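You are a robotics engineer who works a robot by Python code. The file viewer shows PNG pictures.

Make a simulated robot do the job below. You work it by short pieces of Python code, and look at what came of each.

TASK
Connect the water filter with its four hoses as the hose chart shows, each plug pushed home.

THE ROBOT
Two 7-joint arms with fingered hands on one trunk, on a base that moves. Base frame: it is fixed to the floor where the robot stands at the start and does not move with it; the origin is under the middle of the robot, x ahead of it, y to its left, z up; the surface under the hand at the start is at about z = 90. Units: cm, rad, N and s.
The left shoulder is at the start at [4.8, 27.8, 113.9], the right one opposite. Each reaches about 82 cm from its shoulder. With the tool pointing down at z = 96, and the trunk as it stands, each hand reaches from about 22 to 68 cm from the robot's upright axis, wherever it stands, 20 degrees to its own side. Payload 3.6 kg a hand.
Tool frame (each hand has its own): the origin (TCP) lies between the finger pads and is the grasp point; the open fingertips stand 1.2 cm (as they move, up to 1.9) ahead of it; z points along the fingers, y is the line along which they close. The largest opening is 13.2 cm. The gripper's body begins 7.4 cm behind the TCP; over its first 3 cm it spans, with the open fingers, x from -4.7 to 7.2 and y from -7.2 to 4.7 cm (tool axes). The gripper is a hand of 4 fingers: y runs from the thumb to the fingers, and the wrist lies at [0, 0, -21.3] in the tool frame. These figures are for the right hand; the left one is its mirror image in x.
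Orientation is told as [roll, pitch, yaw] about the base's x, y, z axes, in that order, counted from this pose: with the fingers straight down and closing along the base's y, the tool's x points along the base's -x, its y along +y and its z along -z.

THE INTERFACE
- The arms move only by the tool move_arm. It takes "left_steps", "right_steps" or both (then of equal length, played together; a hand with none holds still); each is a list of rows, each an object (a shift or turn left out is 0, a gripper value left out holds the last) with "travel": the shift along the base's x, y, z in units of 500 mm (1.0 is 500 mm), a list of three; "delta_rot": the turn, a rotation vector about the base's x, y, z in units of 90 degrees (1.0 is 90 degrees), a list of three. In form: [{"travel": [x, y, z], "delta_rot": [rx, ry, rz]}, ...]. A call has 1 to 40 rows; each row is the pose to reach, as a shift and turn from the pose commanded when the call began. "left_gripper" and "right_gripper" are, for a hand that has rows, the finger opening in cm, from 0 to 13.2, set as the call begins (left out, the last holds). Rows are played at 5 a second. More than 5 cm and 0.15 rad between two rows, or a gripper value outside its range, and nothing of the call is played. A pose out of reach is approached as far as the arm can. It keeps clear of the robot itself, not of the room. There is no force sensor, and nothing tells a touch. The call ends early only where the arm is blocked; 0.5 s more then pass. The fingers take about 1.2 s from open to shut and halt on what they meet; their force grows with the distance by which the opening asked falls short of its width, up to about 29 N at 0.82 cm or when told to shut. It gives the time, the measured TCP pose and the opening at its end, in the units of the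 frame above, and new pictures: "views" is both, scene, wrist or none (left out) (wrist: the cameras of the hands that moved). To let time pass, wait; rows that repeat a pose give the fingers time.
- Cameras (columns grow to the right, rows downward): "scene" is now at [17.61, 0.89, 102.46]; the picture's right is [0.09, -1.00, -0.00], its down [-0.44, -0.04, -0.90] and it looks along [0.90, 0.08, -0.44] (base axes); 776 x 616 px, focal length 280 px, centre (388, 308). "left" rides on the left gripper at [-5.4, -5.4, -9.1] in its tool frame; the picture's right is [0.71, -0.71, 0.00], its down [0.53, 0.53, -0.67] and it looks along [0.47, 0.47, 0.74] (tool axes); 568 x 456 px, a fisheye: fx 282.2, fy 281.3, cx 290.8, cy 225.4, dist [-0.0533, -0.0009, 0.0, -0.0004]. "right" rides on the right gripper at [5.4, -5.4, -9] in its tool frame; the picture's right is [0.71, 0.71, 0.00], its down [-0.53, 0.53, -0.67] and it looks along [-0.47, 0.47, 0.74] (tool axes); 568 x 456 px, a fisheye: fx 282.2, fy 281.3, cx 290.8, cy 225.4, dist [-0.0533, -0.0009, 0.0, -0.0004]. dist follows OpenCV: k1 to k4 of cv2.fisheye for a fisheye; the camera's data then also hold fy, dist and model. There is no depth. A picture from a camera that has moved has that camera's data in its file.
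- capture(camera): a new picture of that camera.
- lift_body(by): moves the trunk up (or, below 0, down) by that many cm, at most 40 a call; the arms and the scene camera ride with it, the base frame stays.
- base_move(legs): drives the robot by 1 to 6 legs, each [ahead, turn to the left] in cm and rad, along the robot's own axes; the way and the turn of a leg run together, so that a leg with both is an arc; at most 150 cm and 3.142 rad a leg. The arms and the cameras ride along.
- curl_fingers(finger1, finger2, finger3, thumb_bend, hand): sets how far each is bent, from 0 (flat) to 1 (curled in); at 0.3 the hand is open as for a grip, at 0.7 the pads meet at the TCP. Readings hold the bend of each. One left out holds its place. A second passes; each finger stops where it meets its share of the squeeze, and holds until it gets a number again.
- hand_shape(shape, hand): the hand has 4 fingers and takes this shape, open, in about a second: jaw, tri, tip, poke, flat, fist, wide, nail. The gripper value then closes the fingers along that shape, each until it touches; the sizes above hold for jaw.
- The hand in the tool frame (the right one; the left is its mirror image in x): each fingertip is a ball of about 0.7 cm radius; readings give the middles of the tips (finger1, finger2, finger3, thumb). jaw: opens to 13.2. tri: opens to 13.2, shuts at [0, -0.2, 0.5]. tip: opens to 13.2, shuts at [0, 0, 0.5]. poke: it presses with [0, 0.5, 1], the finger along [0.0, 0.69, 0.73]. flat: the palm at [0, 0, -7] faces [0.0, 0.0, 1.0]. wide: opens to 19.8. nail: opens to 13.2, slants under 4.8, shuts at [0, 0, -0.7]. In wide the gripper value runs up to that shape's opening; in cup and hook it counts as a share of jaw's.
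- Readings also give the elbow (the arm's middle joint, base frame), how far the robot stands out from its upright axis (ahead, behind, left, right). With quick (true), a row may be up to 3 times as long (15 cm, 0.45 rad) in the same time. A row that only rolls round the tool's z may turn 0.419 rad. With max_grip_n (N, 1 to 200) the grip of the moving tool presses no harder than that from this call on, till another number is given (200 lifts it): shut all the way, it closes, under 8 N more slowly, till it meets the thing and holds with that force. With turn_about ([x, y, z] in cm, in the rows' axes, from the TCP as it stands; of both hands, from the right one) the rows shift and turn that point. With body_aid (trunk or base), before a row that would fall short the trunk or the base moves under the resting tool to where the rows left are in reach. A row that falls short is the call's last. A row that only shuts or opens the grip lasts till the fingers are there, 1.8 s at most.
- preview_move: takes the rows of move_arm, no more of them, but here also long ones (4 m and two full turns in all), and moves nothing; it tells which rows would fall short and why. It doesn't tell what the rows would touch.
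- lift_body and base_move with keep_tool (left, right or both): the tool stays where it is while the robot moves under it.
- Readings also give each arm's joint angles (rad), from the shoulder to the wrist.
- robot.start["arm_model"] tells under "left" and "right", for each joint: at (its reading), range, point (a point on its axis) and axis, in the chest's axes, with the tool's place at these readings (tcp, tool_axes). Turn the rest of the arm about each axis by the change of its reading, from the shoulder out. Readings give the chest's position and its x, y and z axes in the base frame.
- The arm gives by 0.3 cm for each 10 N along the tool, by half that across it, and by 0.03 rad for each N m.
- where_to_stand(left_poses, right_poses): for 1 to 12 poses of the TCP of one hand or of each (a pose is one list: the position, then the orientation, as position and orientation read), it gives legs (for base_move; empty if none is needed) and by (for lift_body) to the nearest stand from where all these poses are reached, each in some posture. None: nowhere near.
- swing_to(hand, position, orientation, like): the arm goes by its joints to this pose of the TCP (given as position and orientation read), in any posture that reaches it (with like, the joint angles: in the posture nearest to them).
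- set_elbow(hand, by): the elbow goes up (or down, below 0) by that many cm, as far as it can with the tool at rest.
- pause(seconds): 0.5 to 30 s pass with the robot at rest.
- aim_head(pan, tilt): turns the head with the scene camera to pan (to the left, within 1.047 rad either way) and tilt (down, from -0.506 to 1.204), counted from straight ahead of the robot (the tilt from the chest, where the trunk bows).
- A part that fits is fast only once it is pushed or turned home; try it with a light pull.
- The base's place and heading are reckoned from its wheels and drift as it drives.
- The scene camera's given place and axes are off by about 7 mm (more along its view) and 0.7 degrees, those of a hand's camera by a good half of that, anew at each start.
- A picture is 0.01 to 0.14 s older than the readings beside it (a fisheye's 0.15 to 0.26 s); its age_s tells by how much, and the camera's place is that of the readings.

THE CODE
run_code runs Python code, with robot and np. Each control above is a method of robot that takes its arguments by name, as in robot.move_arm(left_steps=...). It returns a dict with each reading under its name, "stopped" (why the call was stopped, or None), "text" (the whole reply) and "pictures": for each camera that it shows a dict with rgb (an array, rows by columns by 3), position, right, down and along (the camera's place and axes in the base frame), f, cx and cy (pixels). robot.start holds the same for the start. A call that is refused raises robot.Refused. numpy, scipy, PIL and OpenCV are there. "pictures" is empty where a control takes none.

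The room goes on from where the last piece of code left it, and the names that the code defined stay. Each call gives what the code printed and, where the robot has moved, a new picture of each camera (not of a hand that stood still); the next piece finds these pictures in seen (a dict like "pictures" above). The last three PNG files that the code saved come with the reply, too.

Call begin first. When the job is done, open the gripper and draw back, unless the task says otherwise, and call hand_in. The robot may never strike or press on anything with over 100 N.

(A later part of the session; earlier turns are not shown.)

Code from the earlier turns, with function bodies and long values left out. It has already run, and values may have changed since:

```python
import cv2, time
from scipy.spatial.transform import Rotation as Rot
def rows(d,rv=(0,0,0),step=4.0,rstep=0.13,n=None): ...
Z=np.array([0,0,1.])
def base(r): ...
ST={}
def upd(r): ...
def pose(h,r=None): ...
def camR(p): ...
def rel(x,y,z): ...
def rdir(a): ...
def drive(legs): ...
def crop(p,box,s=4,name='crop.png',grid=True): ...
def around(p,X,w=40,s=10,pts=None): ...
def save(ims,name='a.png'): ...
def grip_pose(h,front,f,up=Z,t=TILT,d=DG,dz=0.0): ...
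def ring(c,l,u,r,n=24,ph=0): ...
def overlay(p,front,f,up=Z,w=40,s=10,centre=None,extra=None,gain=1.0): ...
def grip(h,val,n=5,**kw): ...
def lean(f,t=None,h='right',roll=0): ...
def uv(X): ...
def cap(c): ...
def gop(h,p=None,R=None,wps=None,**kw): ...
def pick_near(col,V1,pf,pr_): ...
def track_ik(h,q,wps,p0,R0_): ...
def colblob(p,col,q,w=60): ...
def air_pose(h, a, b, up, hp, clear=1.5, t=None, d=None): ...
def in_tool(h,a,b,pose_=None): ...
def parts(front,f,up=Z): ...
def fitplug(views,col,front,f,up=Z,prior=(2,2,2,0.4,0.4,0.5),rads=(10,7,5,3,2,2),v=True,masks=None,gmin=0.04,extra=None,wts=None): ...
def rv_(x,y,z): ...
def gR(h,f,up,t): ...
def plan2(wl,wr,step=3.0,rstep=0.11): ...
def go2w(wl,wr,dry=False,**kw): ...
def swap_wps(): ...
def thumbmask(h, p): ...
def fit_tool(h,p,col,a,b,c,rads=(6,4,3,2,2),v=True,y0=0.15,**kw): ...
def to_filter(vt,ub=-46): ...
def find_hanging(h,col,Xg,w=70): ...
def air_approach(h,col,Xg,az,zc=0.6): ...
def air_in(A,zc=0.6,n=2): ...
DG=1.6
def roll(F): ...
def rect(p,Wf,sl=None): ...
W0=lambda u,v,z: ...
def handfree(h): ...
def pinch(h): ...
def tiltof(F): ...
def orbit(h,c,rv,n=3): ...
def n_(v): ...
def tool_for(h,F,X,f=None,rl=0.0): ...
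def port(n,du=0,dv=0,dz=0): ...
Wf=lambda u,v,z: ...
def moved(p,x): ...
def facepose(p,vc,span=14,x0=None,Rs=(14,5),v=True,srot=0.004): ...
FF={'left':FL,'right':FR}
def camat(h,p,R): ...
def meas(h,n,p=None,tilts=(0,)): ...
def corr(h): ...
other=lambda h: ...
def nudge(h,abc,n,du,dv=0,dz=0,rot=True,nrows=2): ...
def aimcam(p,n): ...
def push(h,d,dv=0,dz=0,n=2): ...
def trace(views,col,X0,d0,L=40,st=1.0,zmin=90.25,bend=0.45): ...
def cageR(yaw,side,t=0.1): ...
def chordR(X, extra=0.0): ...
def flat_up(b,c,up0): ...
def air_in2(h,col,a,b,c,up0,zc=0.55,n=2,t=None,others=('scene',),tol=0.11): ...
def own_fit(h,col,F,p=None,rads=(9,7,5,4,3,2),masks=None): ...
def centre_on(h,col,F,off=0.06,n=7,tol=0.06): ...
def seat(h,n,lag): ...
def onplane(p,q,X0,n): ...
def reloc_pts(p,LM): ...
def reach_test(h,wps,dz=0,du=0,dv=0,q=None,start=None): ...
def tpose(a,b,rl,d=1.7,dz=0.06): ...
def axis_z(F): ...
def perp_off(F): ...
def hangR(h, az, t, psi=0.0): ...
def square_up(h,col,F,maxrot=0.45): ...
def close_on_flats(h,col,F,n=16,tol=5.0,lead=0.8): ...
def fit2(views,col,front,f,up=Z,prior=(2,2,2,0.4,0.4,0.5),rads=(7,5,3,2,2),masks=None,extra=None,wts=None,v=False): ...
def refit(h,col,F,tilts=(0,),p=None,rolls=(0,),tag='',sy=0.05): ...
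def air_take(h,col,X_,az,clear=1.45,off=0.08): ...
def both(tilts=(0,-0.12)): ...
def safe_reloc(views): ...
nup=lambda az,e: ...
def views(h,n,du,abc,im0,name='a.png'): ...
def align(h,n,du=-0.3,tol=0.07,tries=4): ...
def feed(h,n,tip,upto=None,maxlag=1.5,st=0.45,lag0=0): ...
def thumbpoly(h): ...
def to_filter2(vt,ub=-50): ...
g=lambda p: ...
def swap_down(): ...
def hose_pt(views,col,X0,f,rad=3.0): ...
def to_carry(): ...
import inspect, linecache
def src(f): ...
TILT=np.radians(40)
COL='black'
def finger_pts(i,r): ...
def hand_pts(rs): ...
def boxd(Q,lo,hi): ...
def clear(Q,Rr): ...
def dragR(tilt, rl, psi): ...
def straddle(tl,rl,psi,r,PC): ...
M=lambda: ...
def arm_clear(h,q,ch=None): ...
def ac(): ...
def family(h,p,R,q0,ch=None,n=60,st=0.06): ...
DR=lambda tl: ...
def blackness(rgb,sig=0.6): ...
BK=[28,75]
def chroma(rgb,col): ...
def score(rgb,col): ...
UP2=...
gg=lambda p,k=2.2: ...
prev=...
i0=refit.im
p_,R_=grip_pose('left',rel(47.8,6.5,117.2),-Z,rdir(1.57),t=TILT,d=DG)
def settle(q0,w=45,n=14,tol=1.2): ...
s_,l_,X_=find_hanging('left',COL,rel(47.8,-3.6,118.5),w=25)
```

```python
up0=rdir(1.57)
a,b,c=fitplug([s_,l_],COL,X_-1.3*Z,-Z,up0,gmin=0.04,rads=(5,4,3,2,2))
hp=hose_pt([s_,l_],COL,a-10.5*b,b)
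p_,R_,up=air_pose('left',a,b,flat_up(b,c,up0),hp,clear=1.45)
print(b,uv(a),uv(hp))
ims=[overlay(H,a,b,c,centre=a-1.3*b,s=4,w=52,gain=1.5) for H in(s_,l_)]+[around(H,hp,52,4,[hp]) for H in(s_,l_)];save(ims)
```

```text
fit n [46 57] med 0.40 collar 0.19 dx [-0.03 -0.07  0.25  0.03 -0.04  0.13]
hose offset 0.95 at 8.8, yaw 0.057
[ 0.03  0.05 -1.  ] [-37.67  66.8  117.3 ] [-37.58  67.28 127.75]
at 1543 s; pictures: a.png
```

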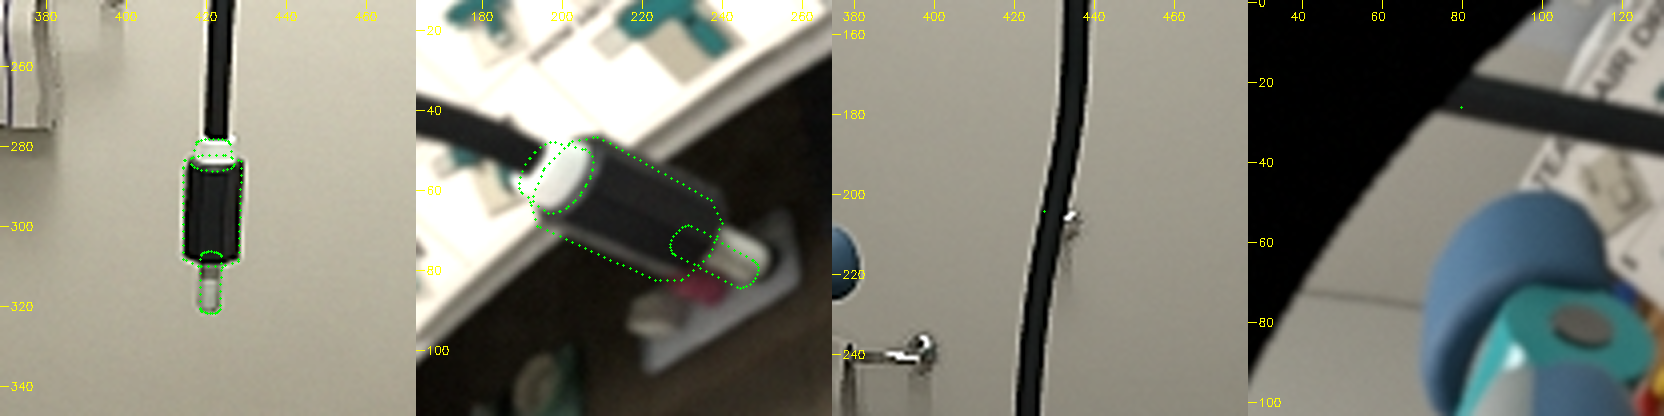

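```python
def stage2(h,a,b,c,hp,up0,p_,R_,up,so=3.3):
    gop(h,wps=[(p_+6.5*up,R_),(p_+so*up,R_)],step=2.5,v=False);upd(robot.pause(seconds=0.6))
    s_,l_=cap('scene'),cap(h);best=None
    for r0 in(0,0.39):
        o=fit2([s_,l_],COL,a,b,Rot.from_rotvec(b*r0).apply(c),rads=(7,5,4,3,2,2),wts=[0.6,1])
        if best is None or fit2.cost<best[0]: best=(fit2.cost,o,len(fit2.ob))
    a2,b2,c2=best[1];print('cost %.3f n %d'%(best[0],best[2]),a2-a,b2)
    save([overlay(H,a2,b2,c2,centre=a2-1.3*b,s=4,w=52,gain=1.5) for H in(s_,l_)]);return a2,b2,c2,hp+(a2-a)
a2,b2,c2,hp=stage2('left',a,b,c,hp,up0,p_,R_,up)
```

```text
cost 0.053 n 119 [ 0.08 -0.02 -0.  ] [-0.03 -0.03 -1.  ]
at 1545 s; pictures: scene, left, a.png
```

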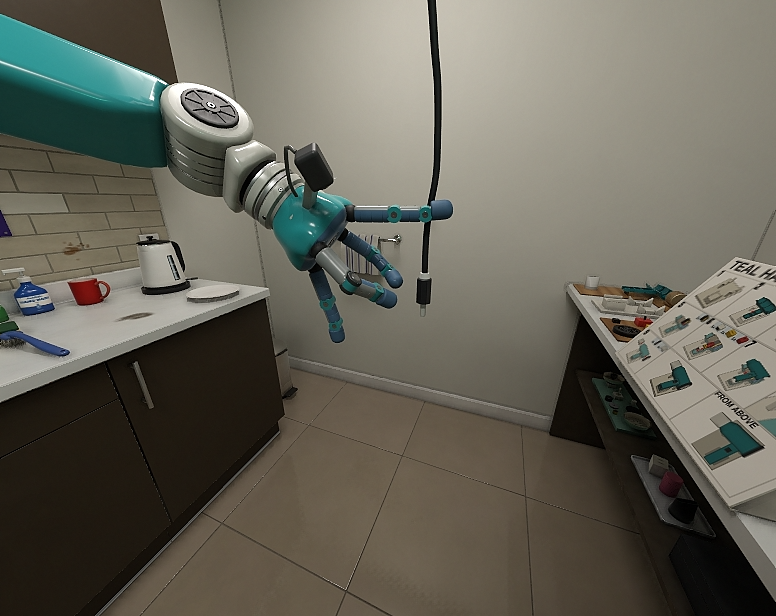

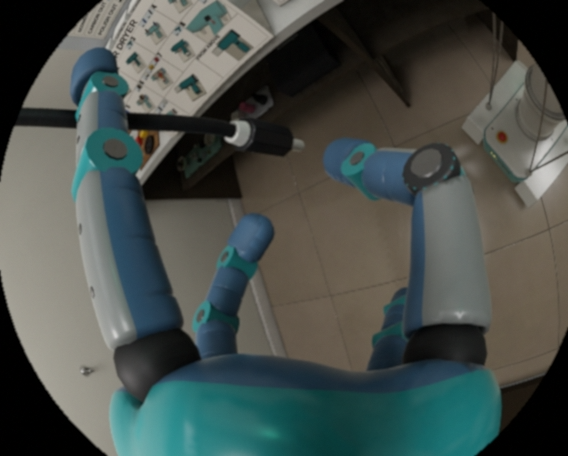

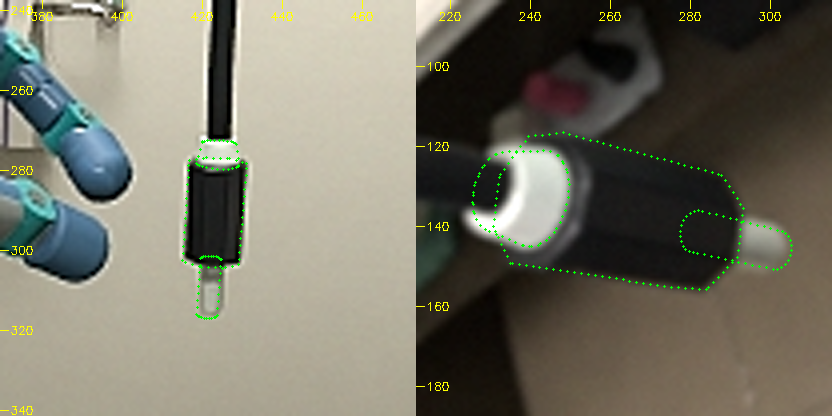

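```python
def stage3(h,a2,b2,c2,hp,up0,off=0.1):
    p_,R_,up=air_pose(h,a2,b2,flat_up(b2,c2,up0),hp,clear=1.45)
    gop(h,wps=[(p_+2.8*up,R_),(p_+1.5*up,R_),(p_+0.6*up,R_),(p_+0.1*up,R_)],step=1.5,v=False);upd(robot.pause(seconds=0.6))
    t,R=pose(h);F=square_up(h,COL,(R.T@(a2-t),R.T@b2,R.T@c2));F=centre_on(h,COL,F,off=off)
    save([own_fit.im,crop(gg(cap(h),2.0),(230,150,334,254),4,None)]);return F
F=stage3('left',a2,b2,c2,hp,up0)
FF['right']=refit('right',COL,FF['right'])
```

```text
hose offset 0.09 at 8.9, yaw 0.153
roll 0.8 turn -0.013
up 0.04 along 0.30 y -0.08 roll 0.3 n 108
up -0.04 along 0.01 y -0.01 roll -1.0 n 111
 n 76 cost 0.106 roll -18.8 off -0.11 right front [-1.54  0.12  0.07] d 1.60 axis at pinch [0.02 0.1  0.39] tilt -11.6 yaw 0.8
at 1548 s; pictures: scene, left, a.png
```

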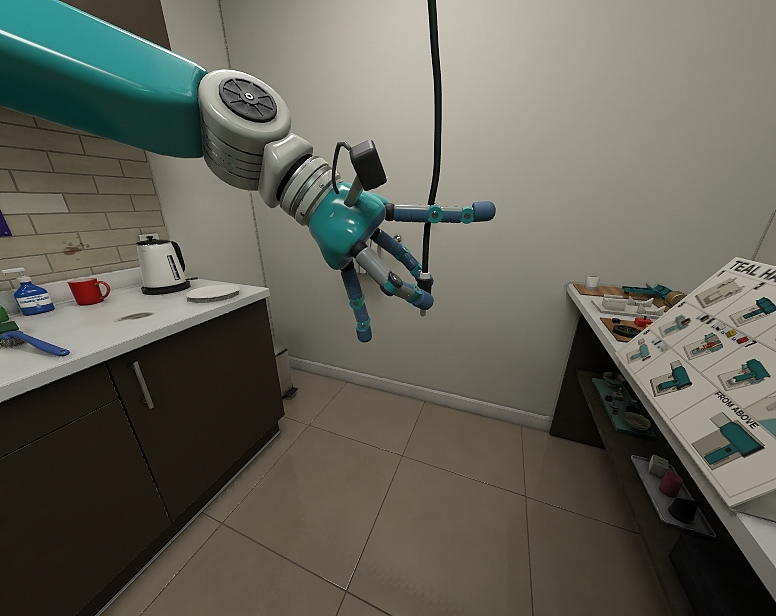

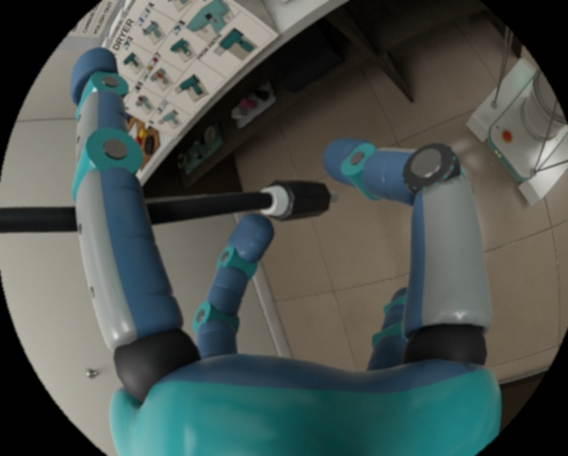

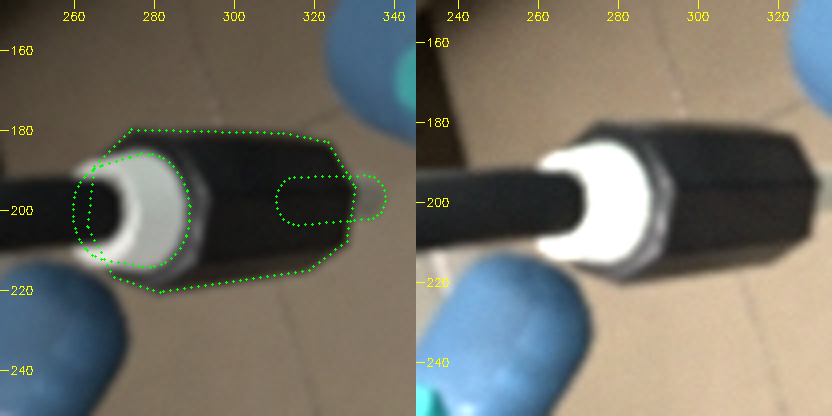

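```python
grip('left',0.5,7,max_grip_n=5);grip('left',0.5,2,max_grip_n=16)
FF['left']=refit('left',COL,F);il=refit.im;pl=refit.p
FF['right']=refit('right',COL,FF['right']);save([il,crop(gg(pl,2.0),(240,150,344,254),4,None),refit.im])
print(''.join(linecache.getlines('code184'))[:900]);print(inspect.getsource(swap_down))
```

```text
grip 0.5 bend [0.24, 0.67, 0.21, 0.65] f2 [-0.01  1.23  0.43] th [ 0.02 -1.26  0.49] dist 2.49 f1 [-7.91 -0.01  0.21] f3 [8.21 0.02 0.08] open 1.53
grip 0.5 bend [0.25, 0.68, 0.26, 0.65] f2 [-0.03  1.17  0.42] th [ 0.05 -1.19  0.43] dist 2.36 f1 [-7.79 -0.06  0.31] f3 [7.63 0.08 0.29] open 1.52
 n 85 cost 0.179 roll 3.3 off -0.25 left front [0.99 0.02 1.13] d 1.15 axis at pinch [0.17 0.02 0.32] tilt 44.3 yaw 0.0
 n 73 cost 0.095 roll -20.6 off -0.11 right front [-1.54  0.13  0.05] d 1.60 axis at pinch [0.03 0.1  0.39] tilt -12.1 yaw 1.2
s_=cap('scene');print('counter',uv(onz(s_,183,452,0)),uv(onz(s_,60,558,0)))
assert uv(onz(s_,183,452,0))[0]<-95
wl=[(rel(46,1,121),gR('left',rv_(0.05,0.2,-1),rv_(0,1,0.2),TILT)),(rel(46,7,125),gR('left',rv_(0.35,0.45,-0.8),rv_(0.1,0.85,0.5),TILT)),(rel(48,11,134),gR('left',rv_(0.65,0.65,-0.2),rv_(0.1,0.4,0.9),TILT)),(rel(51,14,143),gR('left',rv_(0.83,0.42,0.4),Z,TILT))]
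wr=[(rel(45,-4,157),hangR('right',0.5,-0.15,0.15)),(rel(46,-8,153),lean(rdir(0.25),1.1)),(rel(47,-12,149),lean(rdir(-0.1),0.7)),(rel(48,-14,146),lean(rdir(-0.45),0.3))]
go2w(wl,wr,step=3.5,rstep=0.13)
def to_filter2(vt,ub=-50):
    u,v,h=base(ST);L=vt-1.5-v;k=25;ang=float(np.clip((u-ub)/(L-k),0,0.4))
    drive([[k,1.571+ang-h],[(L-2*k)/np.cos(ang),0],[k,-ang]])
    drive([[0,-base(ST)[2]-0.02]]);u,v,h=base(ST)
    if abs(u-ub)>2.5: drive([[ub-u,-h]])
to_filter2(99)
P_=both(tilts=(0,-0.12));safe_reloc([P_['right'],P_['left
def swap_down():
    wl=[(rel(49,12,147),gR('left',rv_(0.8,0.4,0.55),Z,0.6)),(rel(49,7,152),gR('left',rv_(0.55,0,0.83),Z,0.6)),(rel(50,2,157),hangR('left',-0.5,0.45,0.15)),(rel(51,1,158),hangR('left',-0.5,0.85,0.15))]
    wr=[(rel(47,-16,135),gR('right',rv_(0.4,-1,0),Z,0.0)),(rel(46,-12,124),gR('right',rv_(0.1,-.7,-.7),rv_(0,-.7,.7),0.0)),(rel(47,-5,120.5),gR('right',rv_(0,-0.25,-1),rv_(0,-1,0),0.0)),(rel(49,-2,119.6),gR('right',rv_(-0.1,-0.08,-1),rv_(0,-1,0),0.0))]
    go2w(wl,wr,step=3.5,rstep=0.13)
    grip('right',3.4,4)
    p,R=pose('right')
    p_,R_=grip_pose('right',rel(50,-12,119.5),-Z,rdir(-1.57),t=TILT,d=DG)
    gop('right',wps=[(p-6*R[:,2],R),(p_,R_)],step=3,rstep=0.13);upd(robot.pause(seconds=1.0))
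at 1551 s; pictures: scene, left, a.png
```

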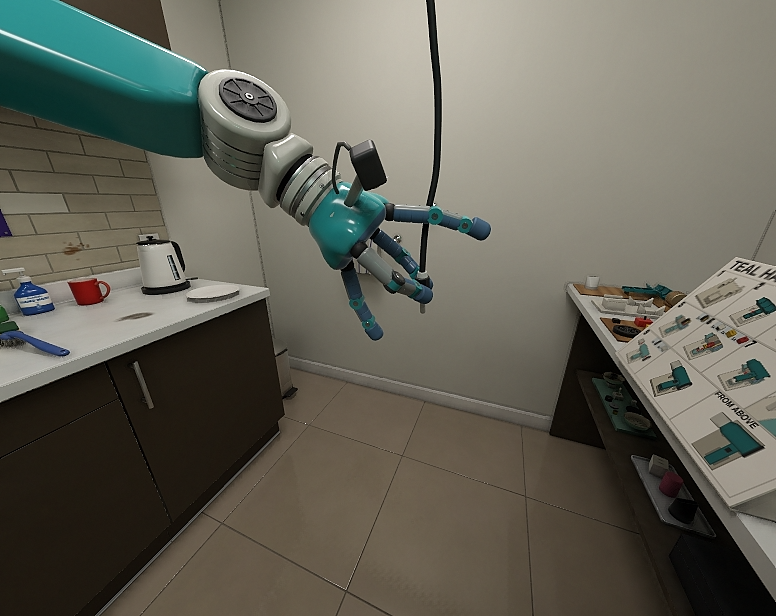

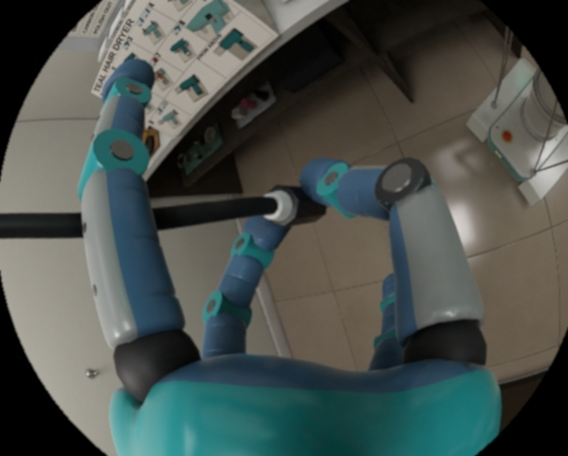

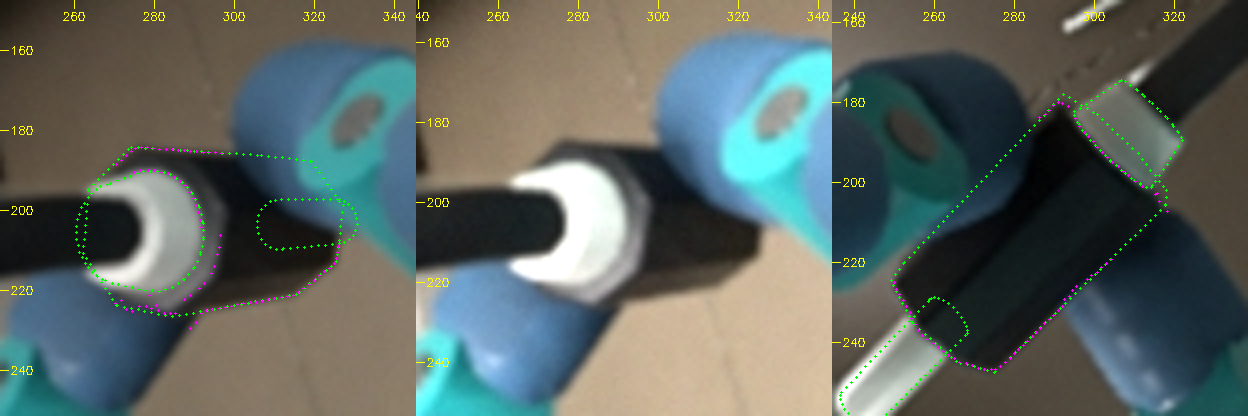

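```python
s2=cap('scene');t,R=pose('left');ft=np.array(ST['left_fingertips'])
pts=[t+R@ft[1],t+R@ft[3]]
Fa=FF['left'];im=overlay(s2,t+R@Fa[0],R@Fa[1],R@Fa[2],w=32,s=10,centre=pinch('left'),gain=1.3,extra=[ring(P_,*camR(s2).T[:2],0.68) for P_ in pts])
save([im,crop(gg(s2,1.3),(392,258,456,322),10,None)])
```

```text
at 1551 s; pictures: a.png
```

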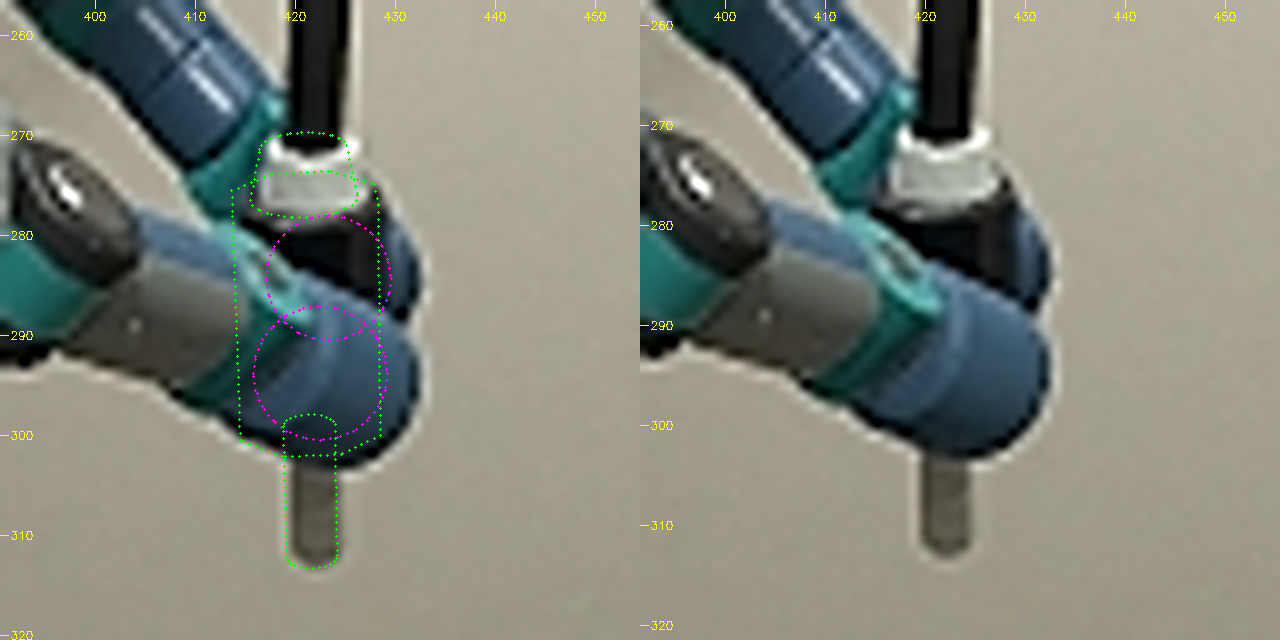

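```python
grip('left',3.0,4)
upT=n_([-F[1][2]*np.sign(F[1][0]),0,abs(F[1][0])]);t,R=pose('left')
upd(robot.move_arm(left_steps=rows(-0.24*(R@upT),n=1)));upd(robot.pause(seconds=1.2))
def side(h,F):
    s2=cap('scene');t,R=pose(h);ft=np.array(ST[h+'_fingertips']);pts=[t+R@ft[1],t+R@ft[3]]
    return overlay(s2,t+R@F[0],R@F[1],R@F[2],w=26,s=8,centre=pinch(h),gain=1.3,extra=[ring(P_,*camR(s2).T[:2],0.68) for P_ in pts])
F=own_fit('left',COL,F);print('off %.2f'%perp_off(F),'roll',roll(F));in_tool('left',F[0],F[1],(np.zeros(3),np.eye(3)));i1=own_fit.im;i2=side('left',F)
upd(robot.pause(seconds=0.5))
F=own_fit('left',COL,F);print('off %.2f'%perp_off(F),'roll',roll(F));in_tool('left',F[0],F[1],(np.zeros(3),np.eye(3)))
save([i1,i2,own_fit.im,side('left',F)])
```

```text
grip 3.0 bend [0.06, 0.61, 0.06, 0.61] f2 [-0.04  2.22  0.54] th [ 0.01 -2.28  0.46] dist 4.50 f1 [-9.61  0.   -1.  ] f3 [ 9.63 -0.04 -0.91] open 3.06
off 0.26 roll -1.6
left front [ 0.99 -0.14  1.72] d 1.55 axis at pinch [-0.17 -0.04  0.69] tilt 41.4 yaw -3.8
off 0.24 roll 3.4
left front [ 0.94 -0.18  1.67] d 1.49 axis at pinch [-0.17 -0.08  0.68] tilt 41.9 yaw -3.9
at 1555 s; pictures: scene, left, a.png
```

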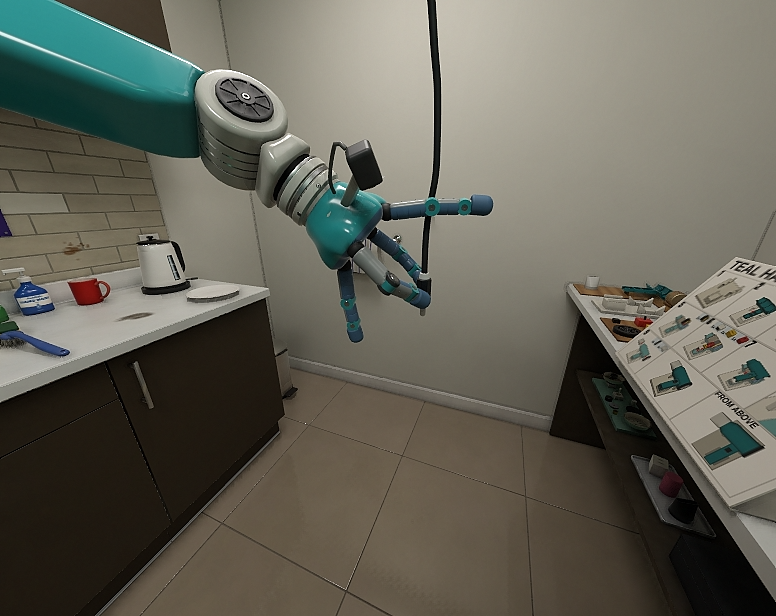

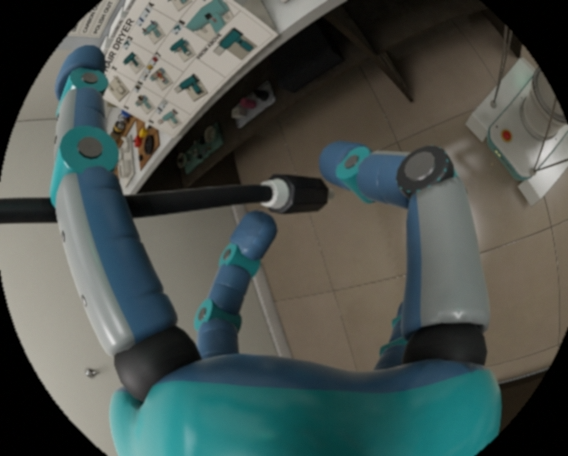

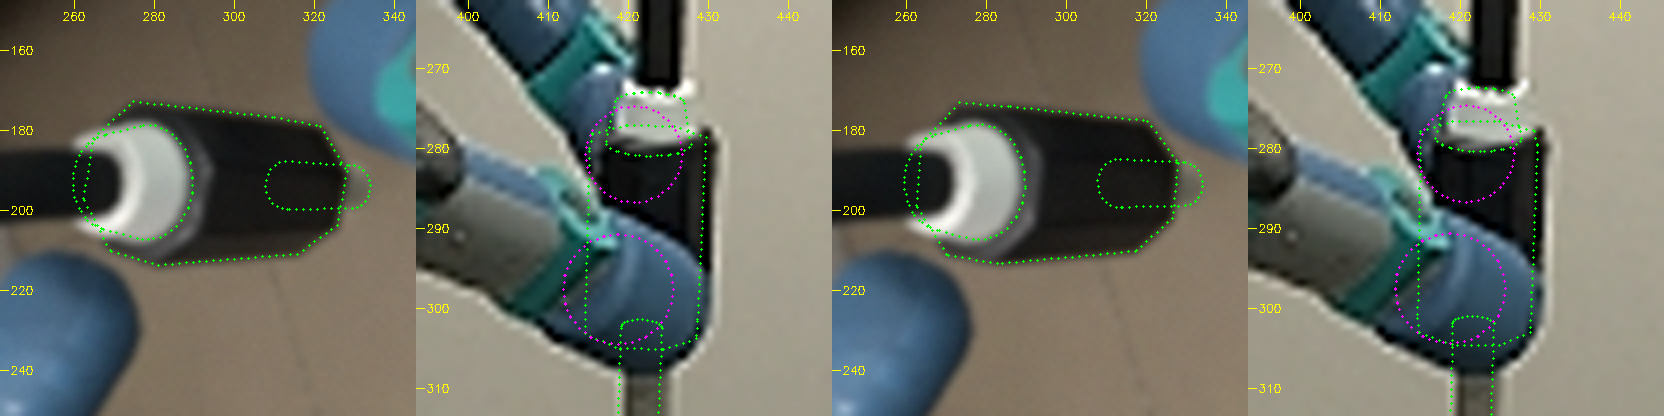

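```python
t,R=pose('left')
upd(robot.move_arm(left_steps=rows(0.08*(R@upT),n=1)))
grip('left',0.5,6,max_grip_n=5);grip('left',0.5,2,max_grip_n=16)
def blackness(rgb,sig=0.6):
    a=cv2.GaussianBlur(rgb.astype(np.float32),(0,0),sig);L=a.mean(2);sat=(a.max(2)-a.min(2))/(L+12)
    k=np.clip((BK[1]-L)/(BK[1]-BK[0]),0,1)*np.clip((0.42-sat)/0.25,0,1)
    cool=np.clip((a[...,2]-a[...,0]+6)/4,0,1)*np.clip((0.2-sat)/0.08,0,1)*np.clip((135-L)/35,0,1)
    return np.maximum(k,COOL*cool).astype(np.float32)
COOL=0.9
FF['left']=refit('left',COL,F);il=refit.im;pl=refit.p
k=np.repeat((blackness(pl['rgb'])*255).astype(np.uint8)[...,None],3,2)
save([il,crop(k,(240,150,344,254),4,None),side('left',FF['left'])])
```

```text
grip 0.5 bend [0.15, 0.66, 0.22, 0.66] f2 [-0.01  1.29  0.55] th [ 0.02 -1.23  0.42] dist 2.52 f1 [-8.7  -0.05 -0.25] f3 [ 7.96 -0.03  0.18] open 1.27
grip 0.5 bend [0.18, 0.67, 0.27, 0.66] f2 [-0.04  1.17  0.52] th [ 0.02 -1.23  0.42] dist 2.40 f1 [-8.33 -0.01  0.15] f3 [7.59 0.07 0.28] open 1.18
 n 87 cost 0.095 roll 10.6 off -0.09 left front [ 0.97 -0.06  1.22] d 1.21 axis at pinch [0.06 0.02 0.43] tilt 40.9 yaw -3.5
at 1559 s; pictures: scene, left, a.png
```

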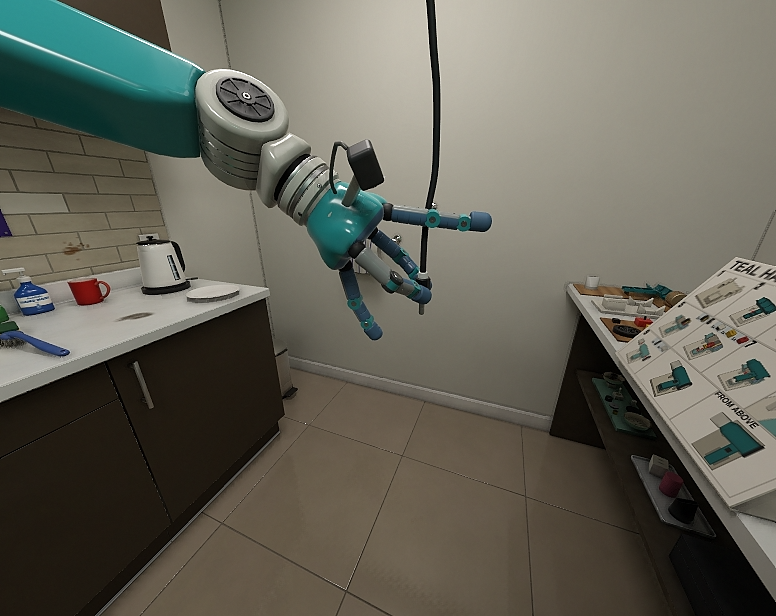

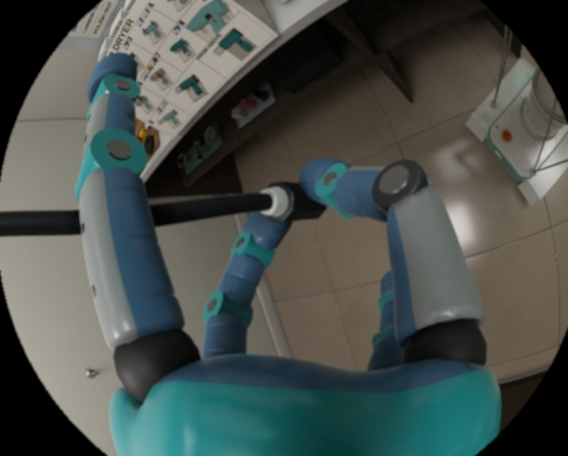

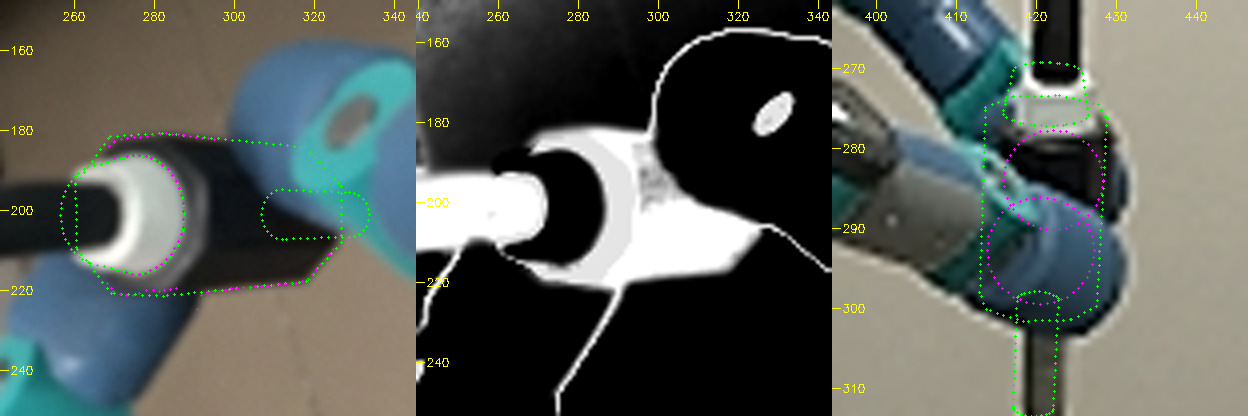

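```python
grip('left',2.8,4)
t,R=pose('left')
upd(robot.move_arm(left_steps=rows(-0.17*(R@upT)+0.25*Z,n=1)));upd(robot.pause(seconds=0.6))
F=own_fit('left',COL,F);print('off %.2f'%perp_off(F),'roll',roll(F));in_tool('left',F[0],F[1],(np.zeros(3),np.eye(3)));i1=own_fit.im
grip('left',0.5,6,max_grip_n=5);grip('left',0.5,2,max_grip_n=16)
FF['left']=refit('left',COL,FF['left'],rolls=(0,0.3));il=refit.im
FF['right']=refit('right',COL,FF['right'])
save([i1,il,side('left',FF['left']),refit.im])
```

```text
grip 2.8 bend [0.08, 0.62, 0.08, 0.61] f2 [0.01 2.08 0.55] th [-0.07 -1.97  0.52] dist 4.05 f1 [-9.28  0.02 -0.56] f3 [ 9.28 -0.08 -0.61] open 2.9
off 0.43 roll 12.5
left front [ 1.14 -0.03  2.05] d 1.87 axis at pinch [-0.27  0.14  0.83] tilt 40.9 yaw -4.9
grip 0.5 bend [0.17, 0.67, 0.23, 0.66] f2 [0.02 1.31 0.57] th [ 0.01 -1.22  0.43] dist 2.53 f1 [-8.52 -0.01 -0.05] f3 [ 7.94 -0.02  0.2 ] open 1.33
grip 0.5 bend [0.19, 0.67, 0.26, 0.67] f2 [0.03 1.18 0.35] th [ 0.03 -0.95  0.35] dist 2.13 f1 [-8.19  0.04  0.04] f3 [ 7.61 -0.05  0.35] open 1.33
 n 79 cost 0.094 roll 11.6 off 0.27 left front [0.91 0.04 1.64] d 1.43 axis at pinch [-0.17  0.14  0.71] tilt 40.6 yaw -4.0
 n 62 cost 0.097 roll -20.3 off -0.11 right front [-1.54  0.12  0.06] d 1.60 axis at pinch [0.02 0.09 0.39] tilt -12.1 yaw 1.0
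at 1564 s; pictures: scene, a.png
```

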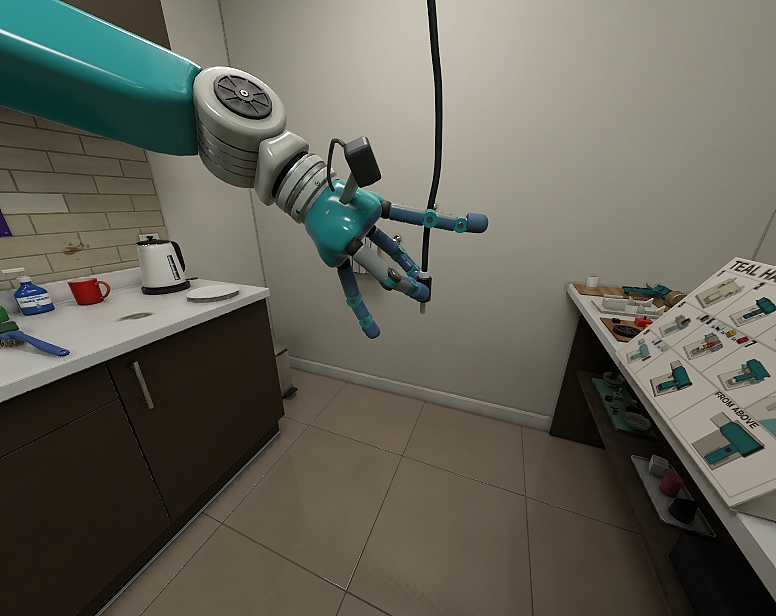

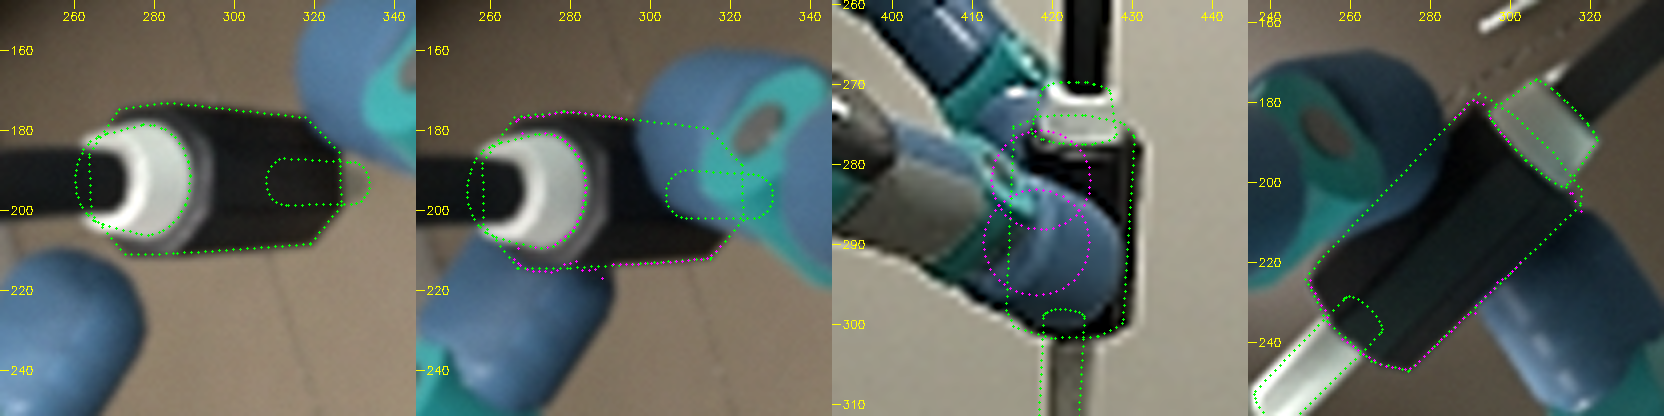

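```python
grip('left',2.8,4);upd(robot.pause(seconds=0.5))
F=square_up('left',COL,F);F=centre_on('left',COL,F,off=0.27,tol=0.05,n=4);i1=own_fit.im
grip('left',0.5,6,max_grip_n=5);grip('left',0.5,2,max_grip_n=16)
FF['left']=refit('left',COL,F);il=refit.im
FF['right']=refit('right',COL,FF['right'])
save([i1,il,side('left',FF['left']),refit.im])
```

```text
grip 2.8 bend [0.06, 0.62, 0.09, 0.61] f2 [0.03 2.01 0.5 ] th [-0.02 -1.99  0.56] dist 4.00 f1 [-9.62  0.02 -0.93] f3 [ 9.2  -0.01 -0.66] open 2.87
roll 11.9 turn -0.208
up 0.18 along 0.36 y 0.19 roll 1.5 n 106
up 0.05 along -0.01 y 0.12 roll -0.7 n 110
up 0.09 along 0.13 y 0.16 roll 0.4 n 109
up 0.01 along -0.05 y 0.07 roll -0.8 n 113
grip 0.5 bend [0.23, 0.67, 0.17, 0.67] f2 [0.01 1.13 0.61] th [ 0.01 -1.3   0.63] dist 2.43 f1 [-7.96  0.    0.24] f3 [8.51 0.02 0.03] open 1.0
grip 0.5 bend [0.26, 0.67, 0.18, 0.66] f2 [-0.01  1.18  0.51] th [-0.04 -1.2   0.54] dist 2.38 f1 [-7.52  0.04  0.35] f3 [ 8.28 -0.03  0.15] open 1.05
 n 88 cost 0.113 roll 4.2 off 0.10 left front [ 0.78 -0.05  1.33] d 1.14 axis at pinch [-0.06  0.03  0.57] tilt 42.0 yaw -4.2
 n 64 cost 0.096 roll -16.8 off -0.03 right front [-1.59  0.15  0.11] d 1.64 axis at pinch [0.01 0.14 0.47] tilt -12.9 yaw 0.3
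at 1574 s; pictures: scene, left, a.png
```

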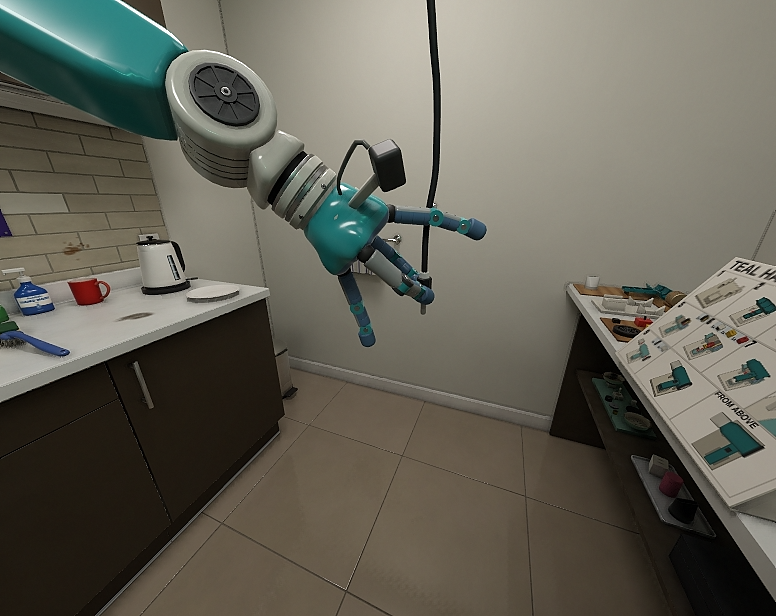

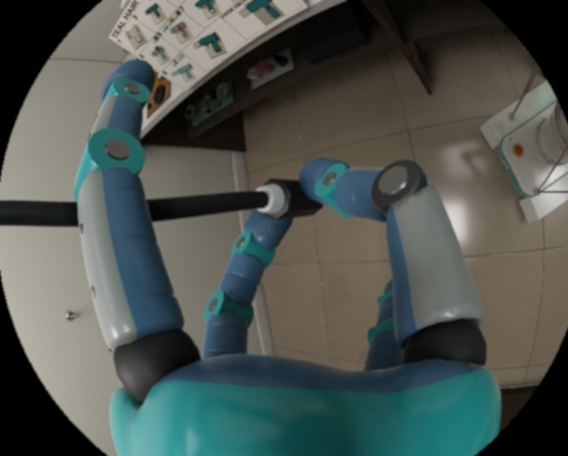

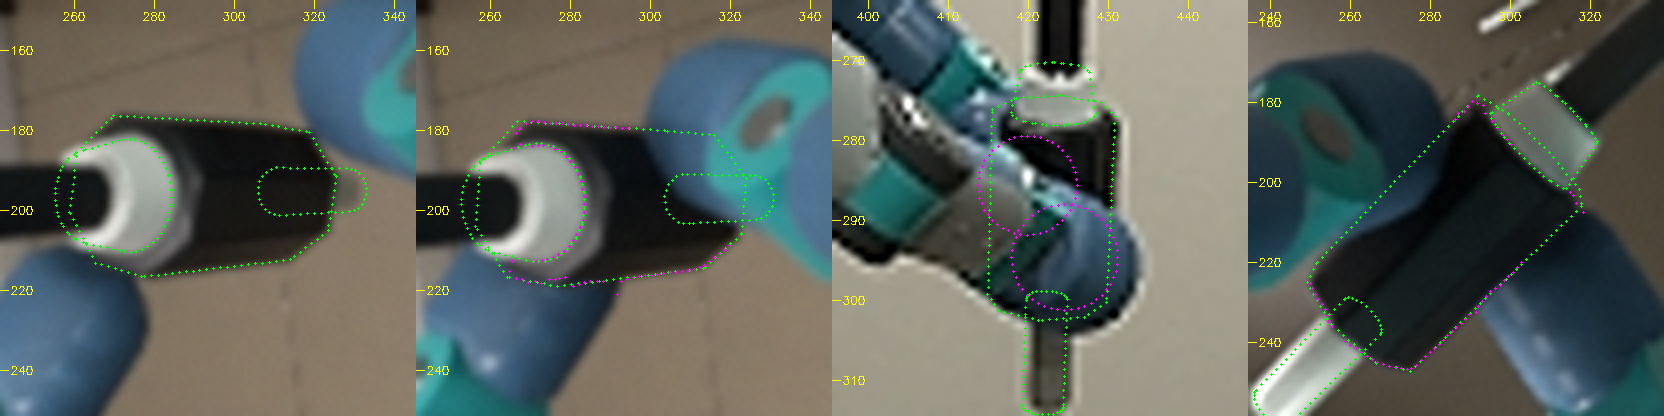

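```python
grip('left',2.8,3)
upd(robot.move_arm(left_steps=rows(0.42*Z,n=1)));upd(robot.pause(seconds=0.7))
DG=1.98
F=centre_on('left',COL,F,off=0.27,tol=0.05,n=3);i1=own_fit.im
DG=1.6
grip('left',0.5,6,max_grip_n=5);grip('left',0.5,2,max_grip_n=16)
FF['left']=refit('left',COL,F);il=refit.im
FF['right']=refit('right',COL,FF['right'])
save([i1,il,side('left',FF['left']),refit.im])
```

```text
grip 2.8 bend [0.06, 0.61, 0.1, 0.62] f2 [-0.03  2.1   0.6 ] th [ 0.04 -2.1   0.52] dist 4.20 f1 [-9.47  0.04 -0.85] f3 [ 9.11  0.   -0.51] open 2.69
up -0.04 along 0.24 y 0.19 roll -1.3 n 106
up -0.04 along -0.09 y 0.22 roll 0.7 n 109
grip 0.5 bend [0.2, 0.67, 0.23, 0.66] f2 [-0.01  1.27  0.58] th [ 0.01 -1.2   0.52] dist 2.47 f1 [-8.25  0.01  0.  ] f3 [ 7.98 -0.02  0.23] open 1.18
grip 0.5 bend [0.23, 0.67, 0.27, 0.67] f2 [0.05 1.3  0.48] th [-0.02 -1.12  0.52] dist 2.42 f1 [-8.02  0.04  0.24] f3 [7.58 0.05 0.3 ] open 1.06
 n 85 cost 0.096 roll 3.5 off 0.09 left front [1.02 0.02 1.53] d 1.45 axis at pinch [-0.06  0.1   0.57] tilt 41.6 yaw -3.2
 n 62 cost 0.094 roll -16.2 off -0.04 right front [-1.58  0.14  0.1 ] d 1.63 axis at pinch [0.01 0.14 0.46] tilt -12.6 yaw 0.1
at 1581 s; pictures: scene, a.png
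```

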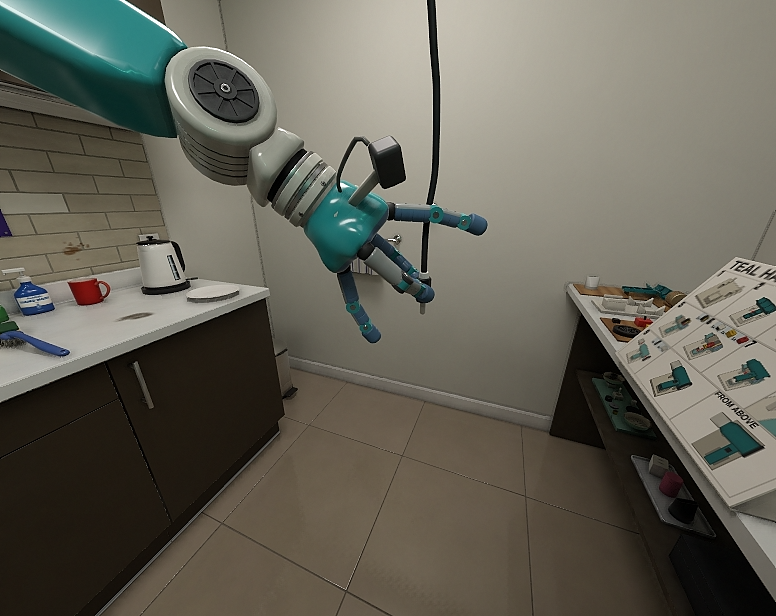

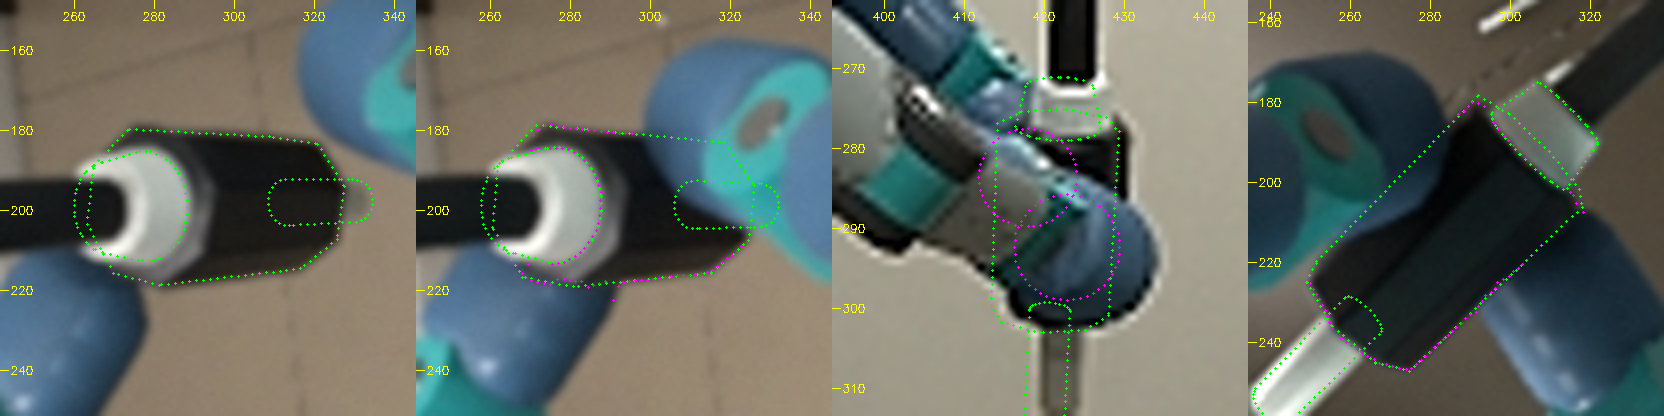

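```python
wl=[(rel(46,1,121),gR('left',rv_(0.05,0.2,-1),rv_(0,1,0.2),TILT)),(rel(46,7,125),gR('left',rv_(0.35,0.45,-0.8),rv_(0.1,0.85,0.5),TILT)),(rel(48,11,134),gR('left',rv_(0.65,0.65,-0.2),rv_(0.1,0.4,0.9),TILT)),(rel(51,14,143),gR('left',rv_(0.83,0.42,0.4),Z,TILT))]
wr=[(rel(45,-4,157),hangR('right',0.5,-0.15,0.15)),(rel(46,-8,153),lean(rdir(0.25),1.1)),(rel(47,-12,149),lean(rdir(-0.1),0.7)),(rel(48,-14,146),lean(rdir(-0.45),0.3))]
go2w(wl,wr,step=3.5,rstep=0.13)
drive([[38,0],[22,1.57-base(ST)[2]]])
P_=both(tilts=(0,-0.12))
```

```text
left uvz [-55.35  63.64 143.  ] rpy [-0.    1.1  -0.75] q [ 2.6   0.62 -2.15  1.9   1.44 -1.27  0.52] elb [-56.55  30.35 166.58] stop None
right uvz [-28.02  70.66 146.07] rpy [-0.   -0.3   1.48] q [ 2.09  0.8  -1.32  1.4   1.83 -1.83 -0.07] elb [ -1.67  59.45 157.58] stop None
base None [-42.9   78.72   1.58]
 n 79 cost 0.035 roll 0.5 off 0.13 left front [1.11 0.04 1.52] d 1.50 axis at pinch [-0.08  0.1   0.61] tilt 37.4 yaw -2.6
 n 85 cost 0.054 roll -16.8 off -0.07 right front [-1.56  0.1  -0.03] d 1.64 axis at pinch [0.02 0.1  0.44] tilt -16.3 yaw -0.1
at 1591 s; pictures: scene, right, left, a.png
```

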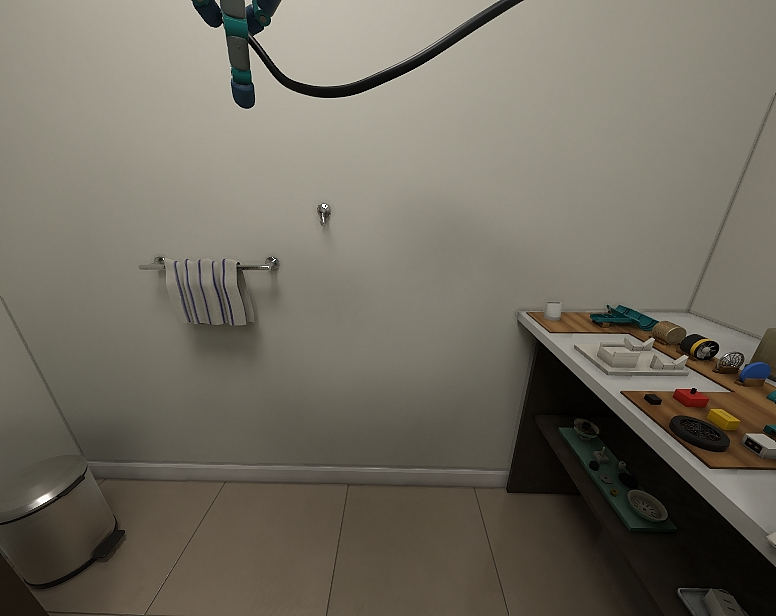

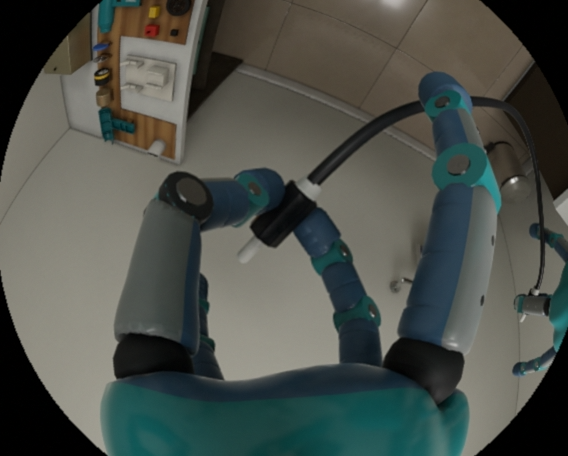

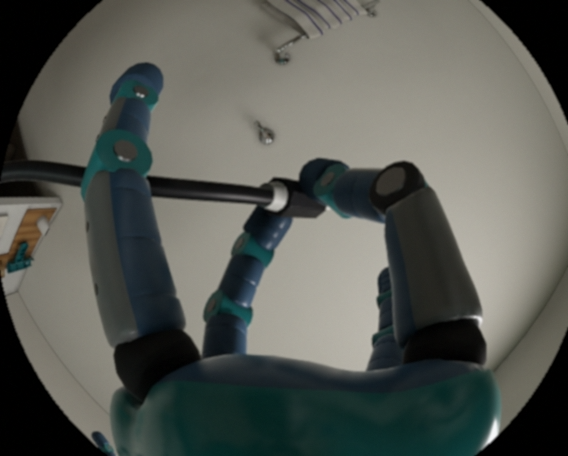

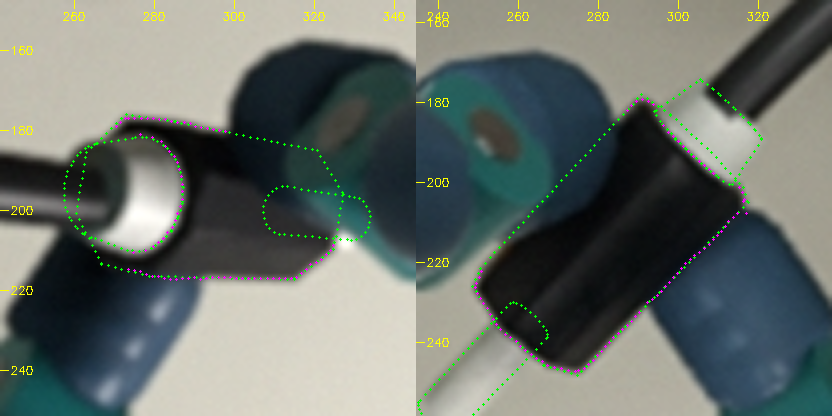

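```python
swap_down()
FF['left']=refit('left',COL,FF['left'],tilts=(0,0.1));il=refit.im
q=settle((405,290),w=38,n=8)
s_,l_,X_=find_hanging('right',COL,rel(54,-2,118),w=30)
print([(X_-rel(0,0,0))@rdir(0),(X_-rel(0,0,0))@rdir(1.5708),X_[2]])
save([cv2.resize(il,(400,400)),around(s_,X_,50,4,[X_]),around(l_,X_,50,4,[X_])])
```

```text
left uvz [-44.23 129.82 157.82] rpy [-2.94  0.71  1.38] q [ 2.29  0.58 -2.15  1.88 -0.39 -1.68  0.86] elb [-70.95 106.31 160.09] stop None
right uvz [-41.22 127.79 119.63] rpy [-0.93  1.44 -0.92] q [ 0.83  0.66 -0.85  1.47  2.47 -0.8   0.22] elb [ -1.19 106.22 121.9 ] stop None
grip 3.4 bend [0.05, 0.6, 0.07, 0.59] f2 [0.07 2.43 0.46] th [-0.04 -2.35  0.58] dist 4.78 f1 [ 9.6  -0.06 -0.95] f3 [-9.42 -0.02 -0.65] open 3.44
right uvz [-30.9  128.83 121.34] rpy [-0.    0.87  0.01] q [ 1.14  0.99 -1.02  1.6   2.12 -1.02  0.63] elb [  4.37 107.11 134.39] stop None
 n 56 cost 0.068 roll 2.1 off 0.11 left front [1.1  0.04 1.49] d 1.47 axis at pinch [-0.06  0.09  0.59] tilt 37.7 yaw -2.2
[387.5 286.1] 6.0; [387.  285.7] 6.0; [387.  285.7] 6.0; 1602.4
[np.float64(53.54853051810503), np.float64(0.4356893570639192), np.float64(117.62788142341056)]
at 1602 s; pictures: scene, right, left, a.png
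```

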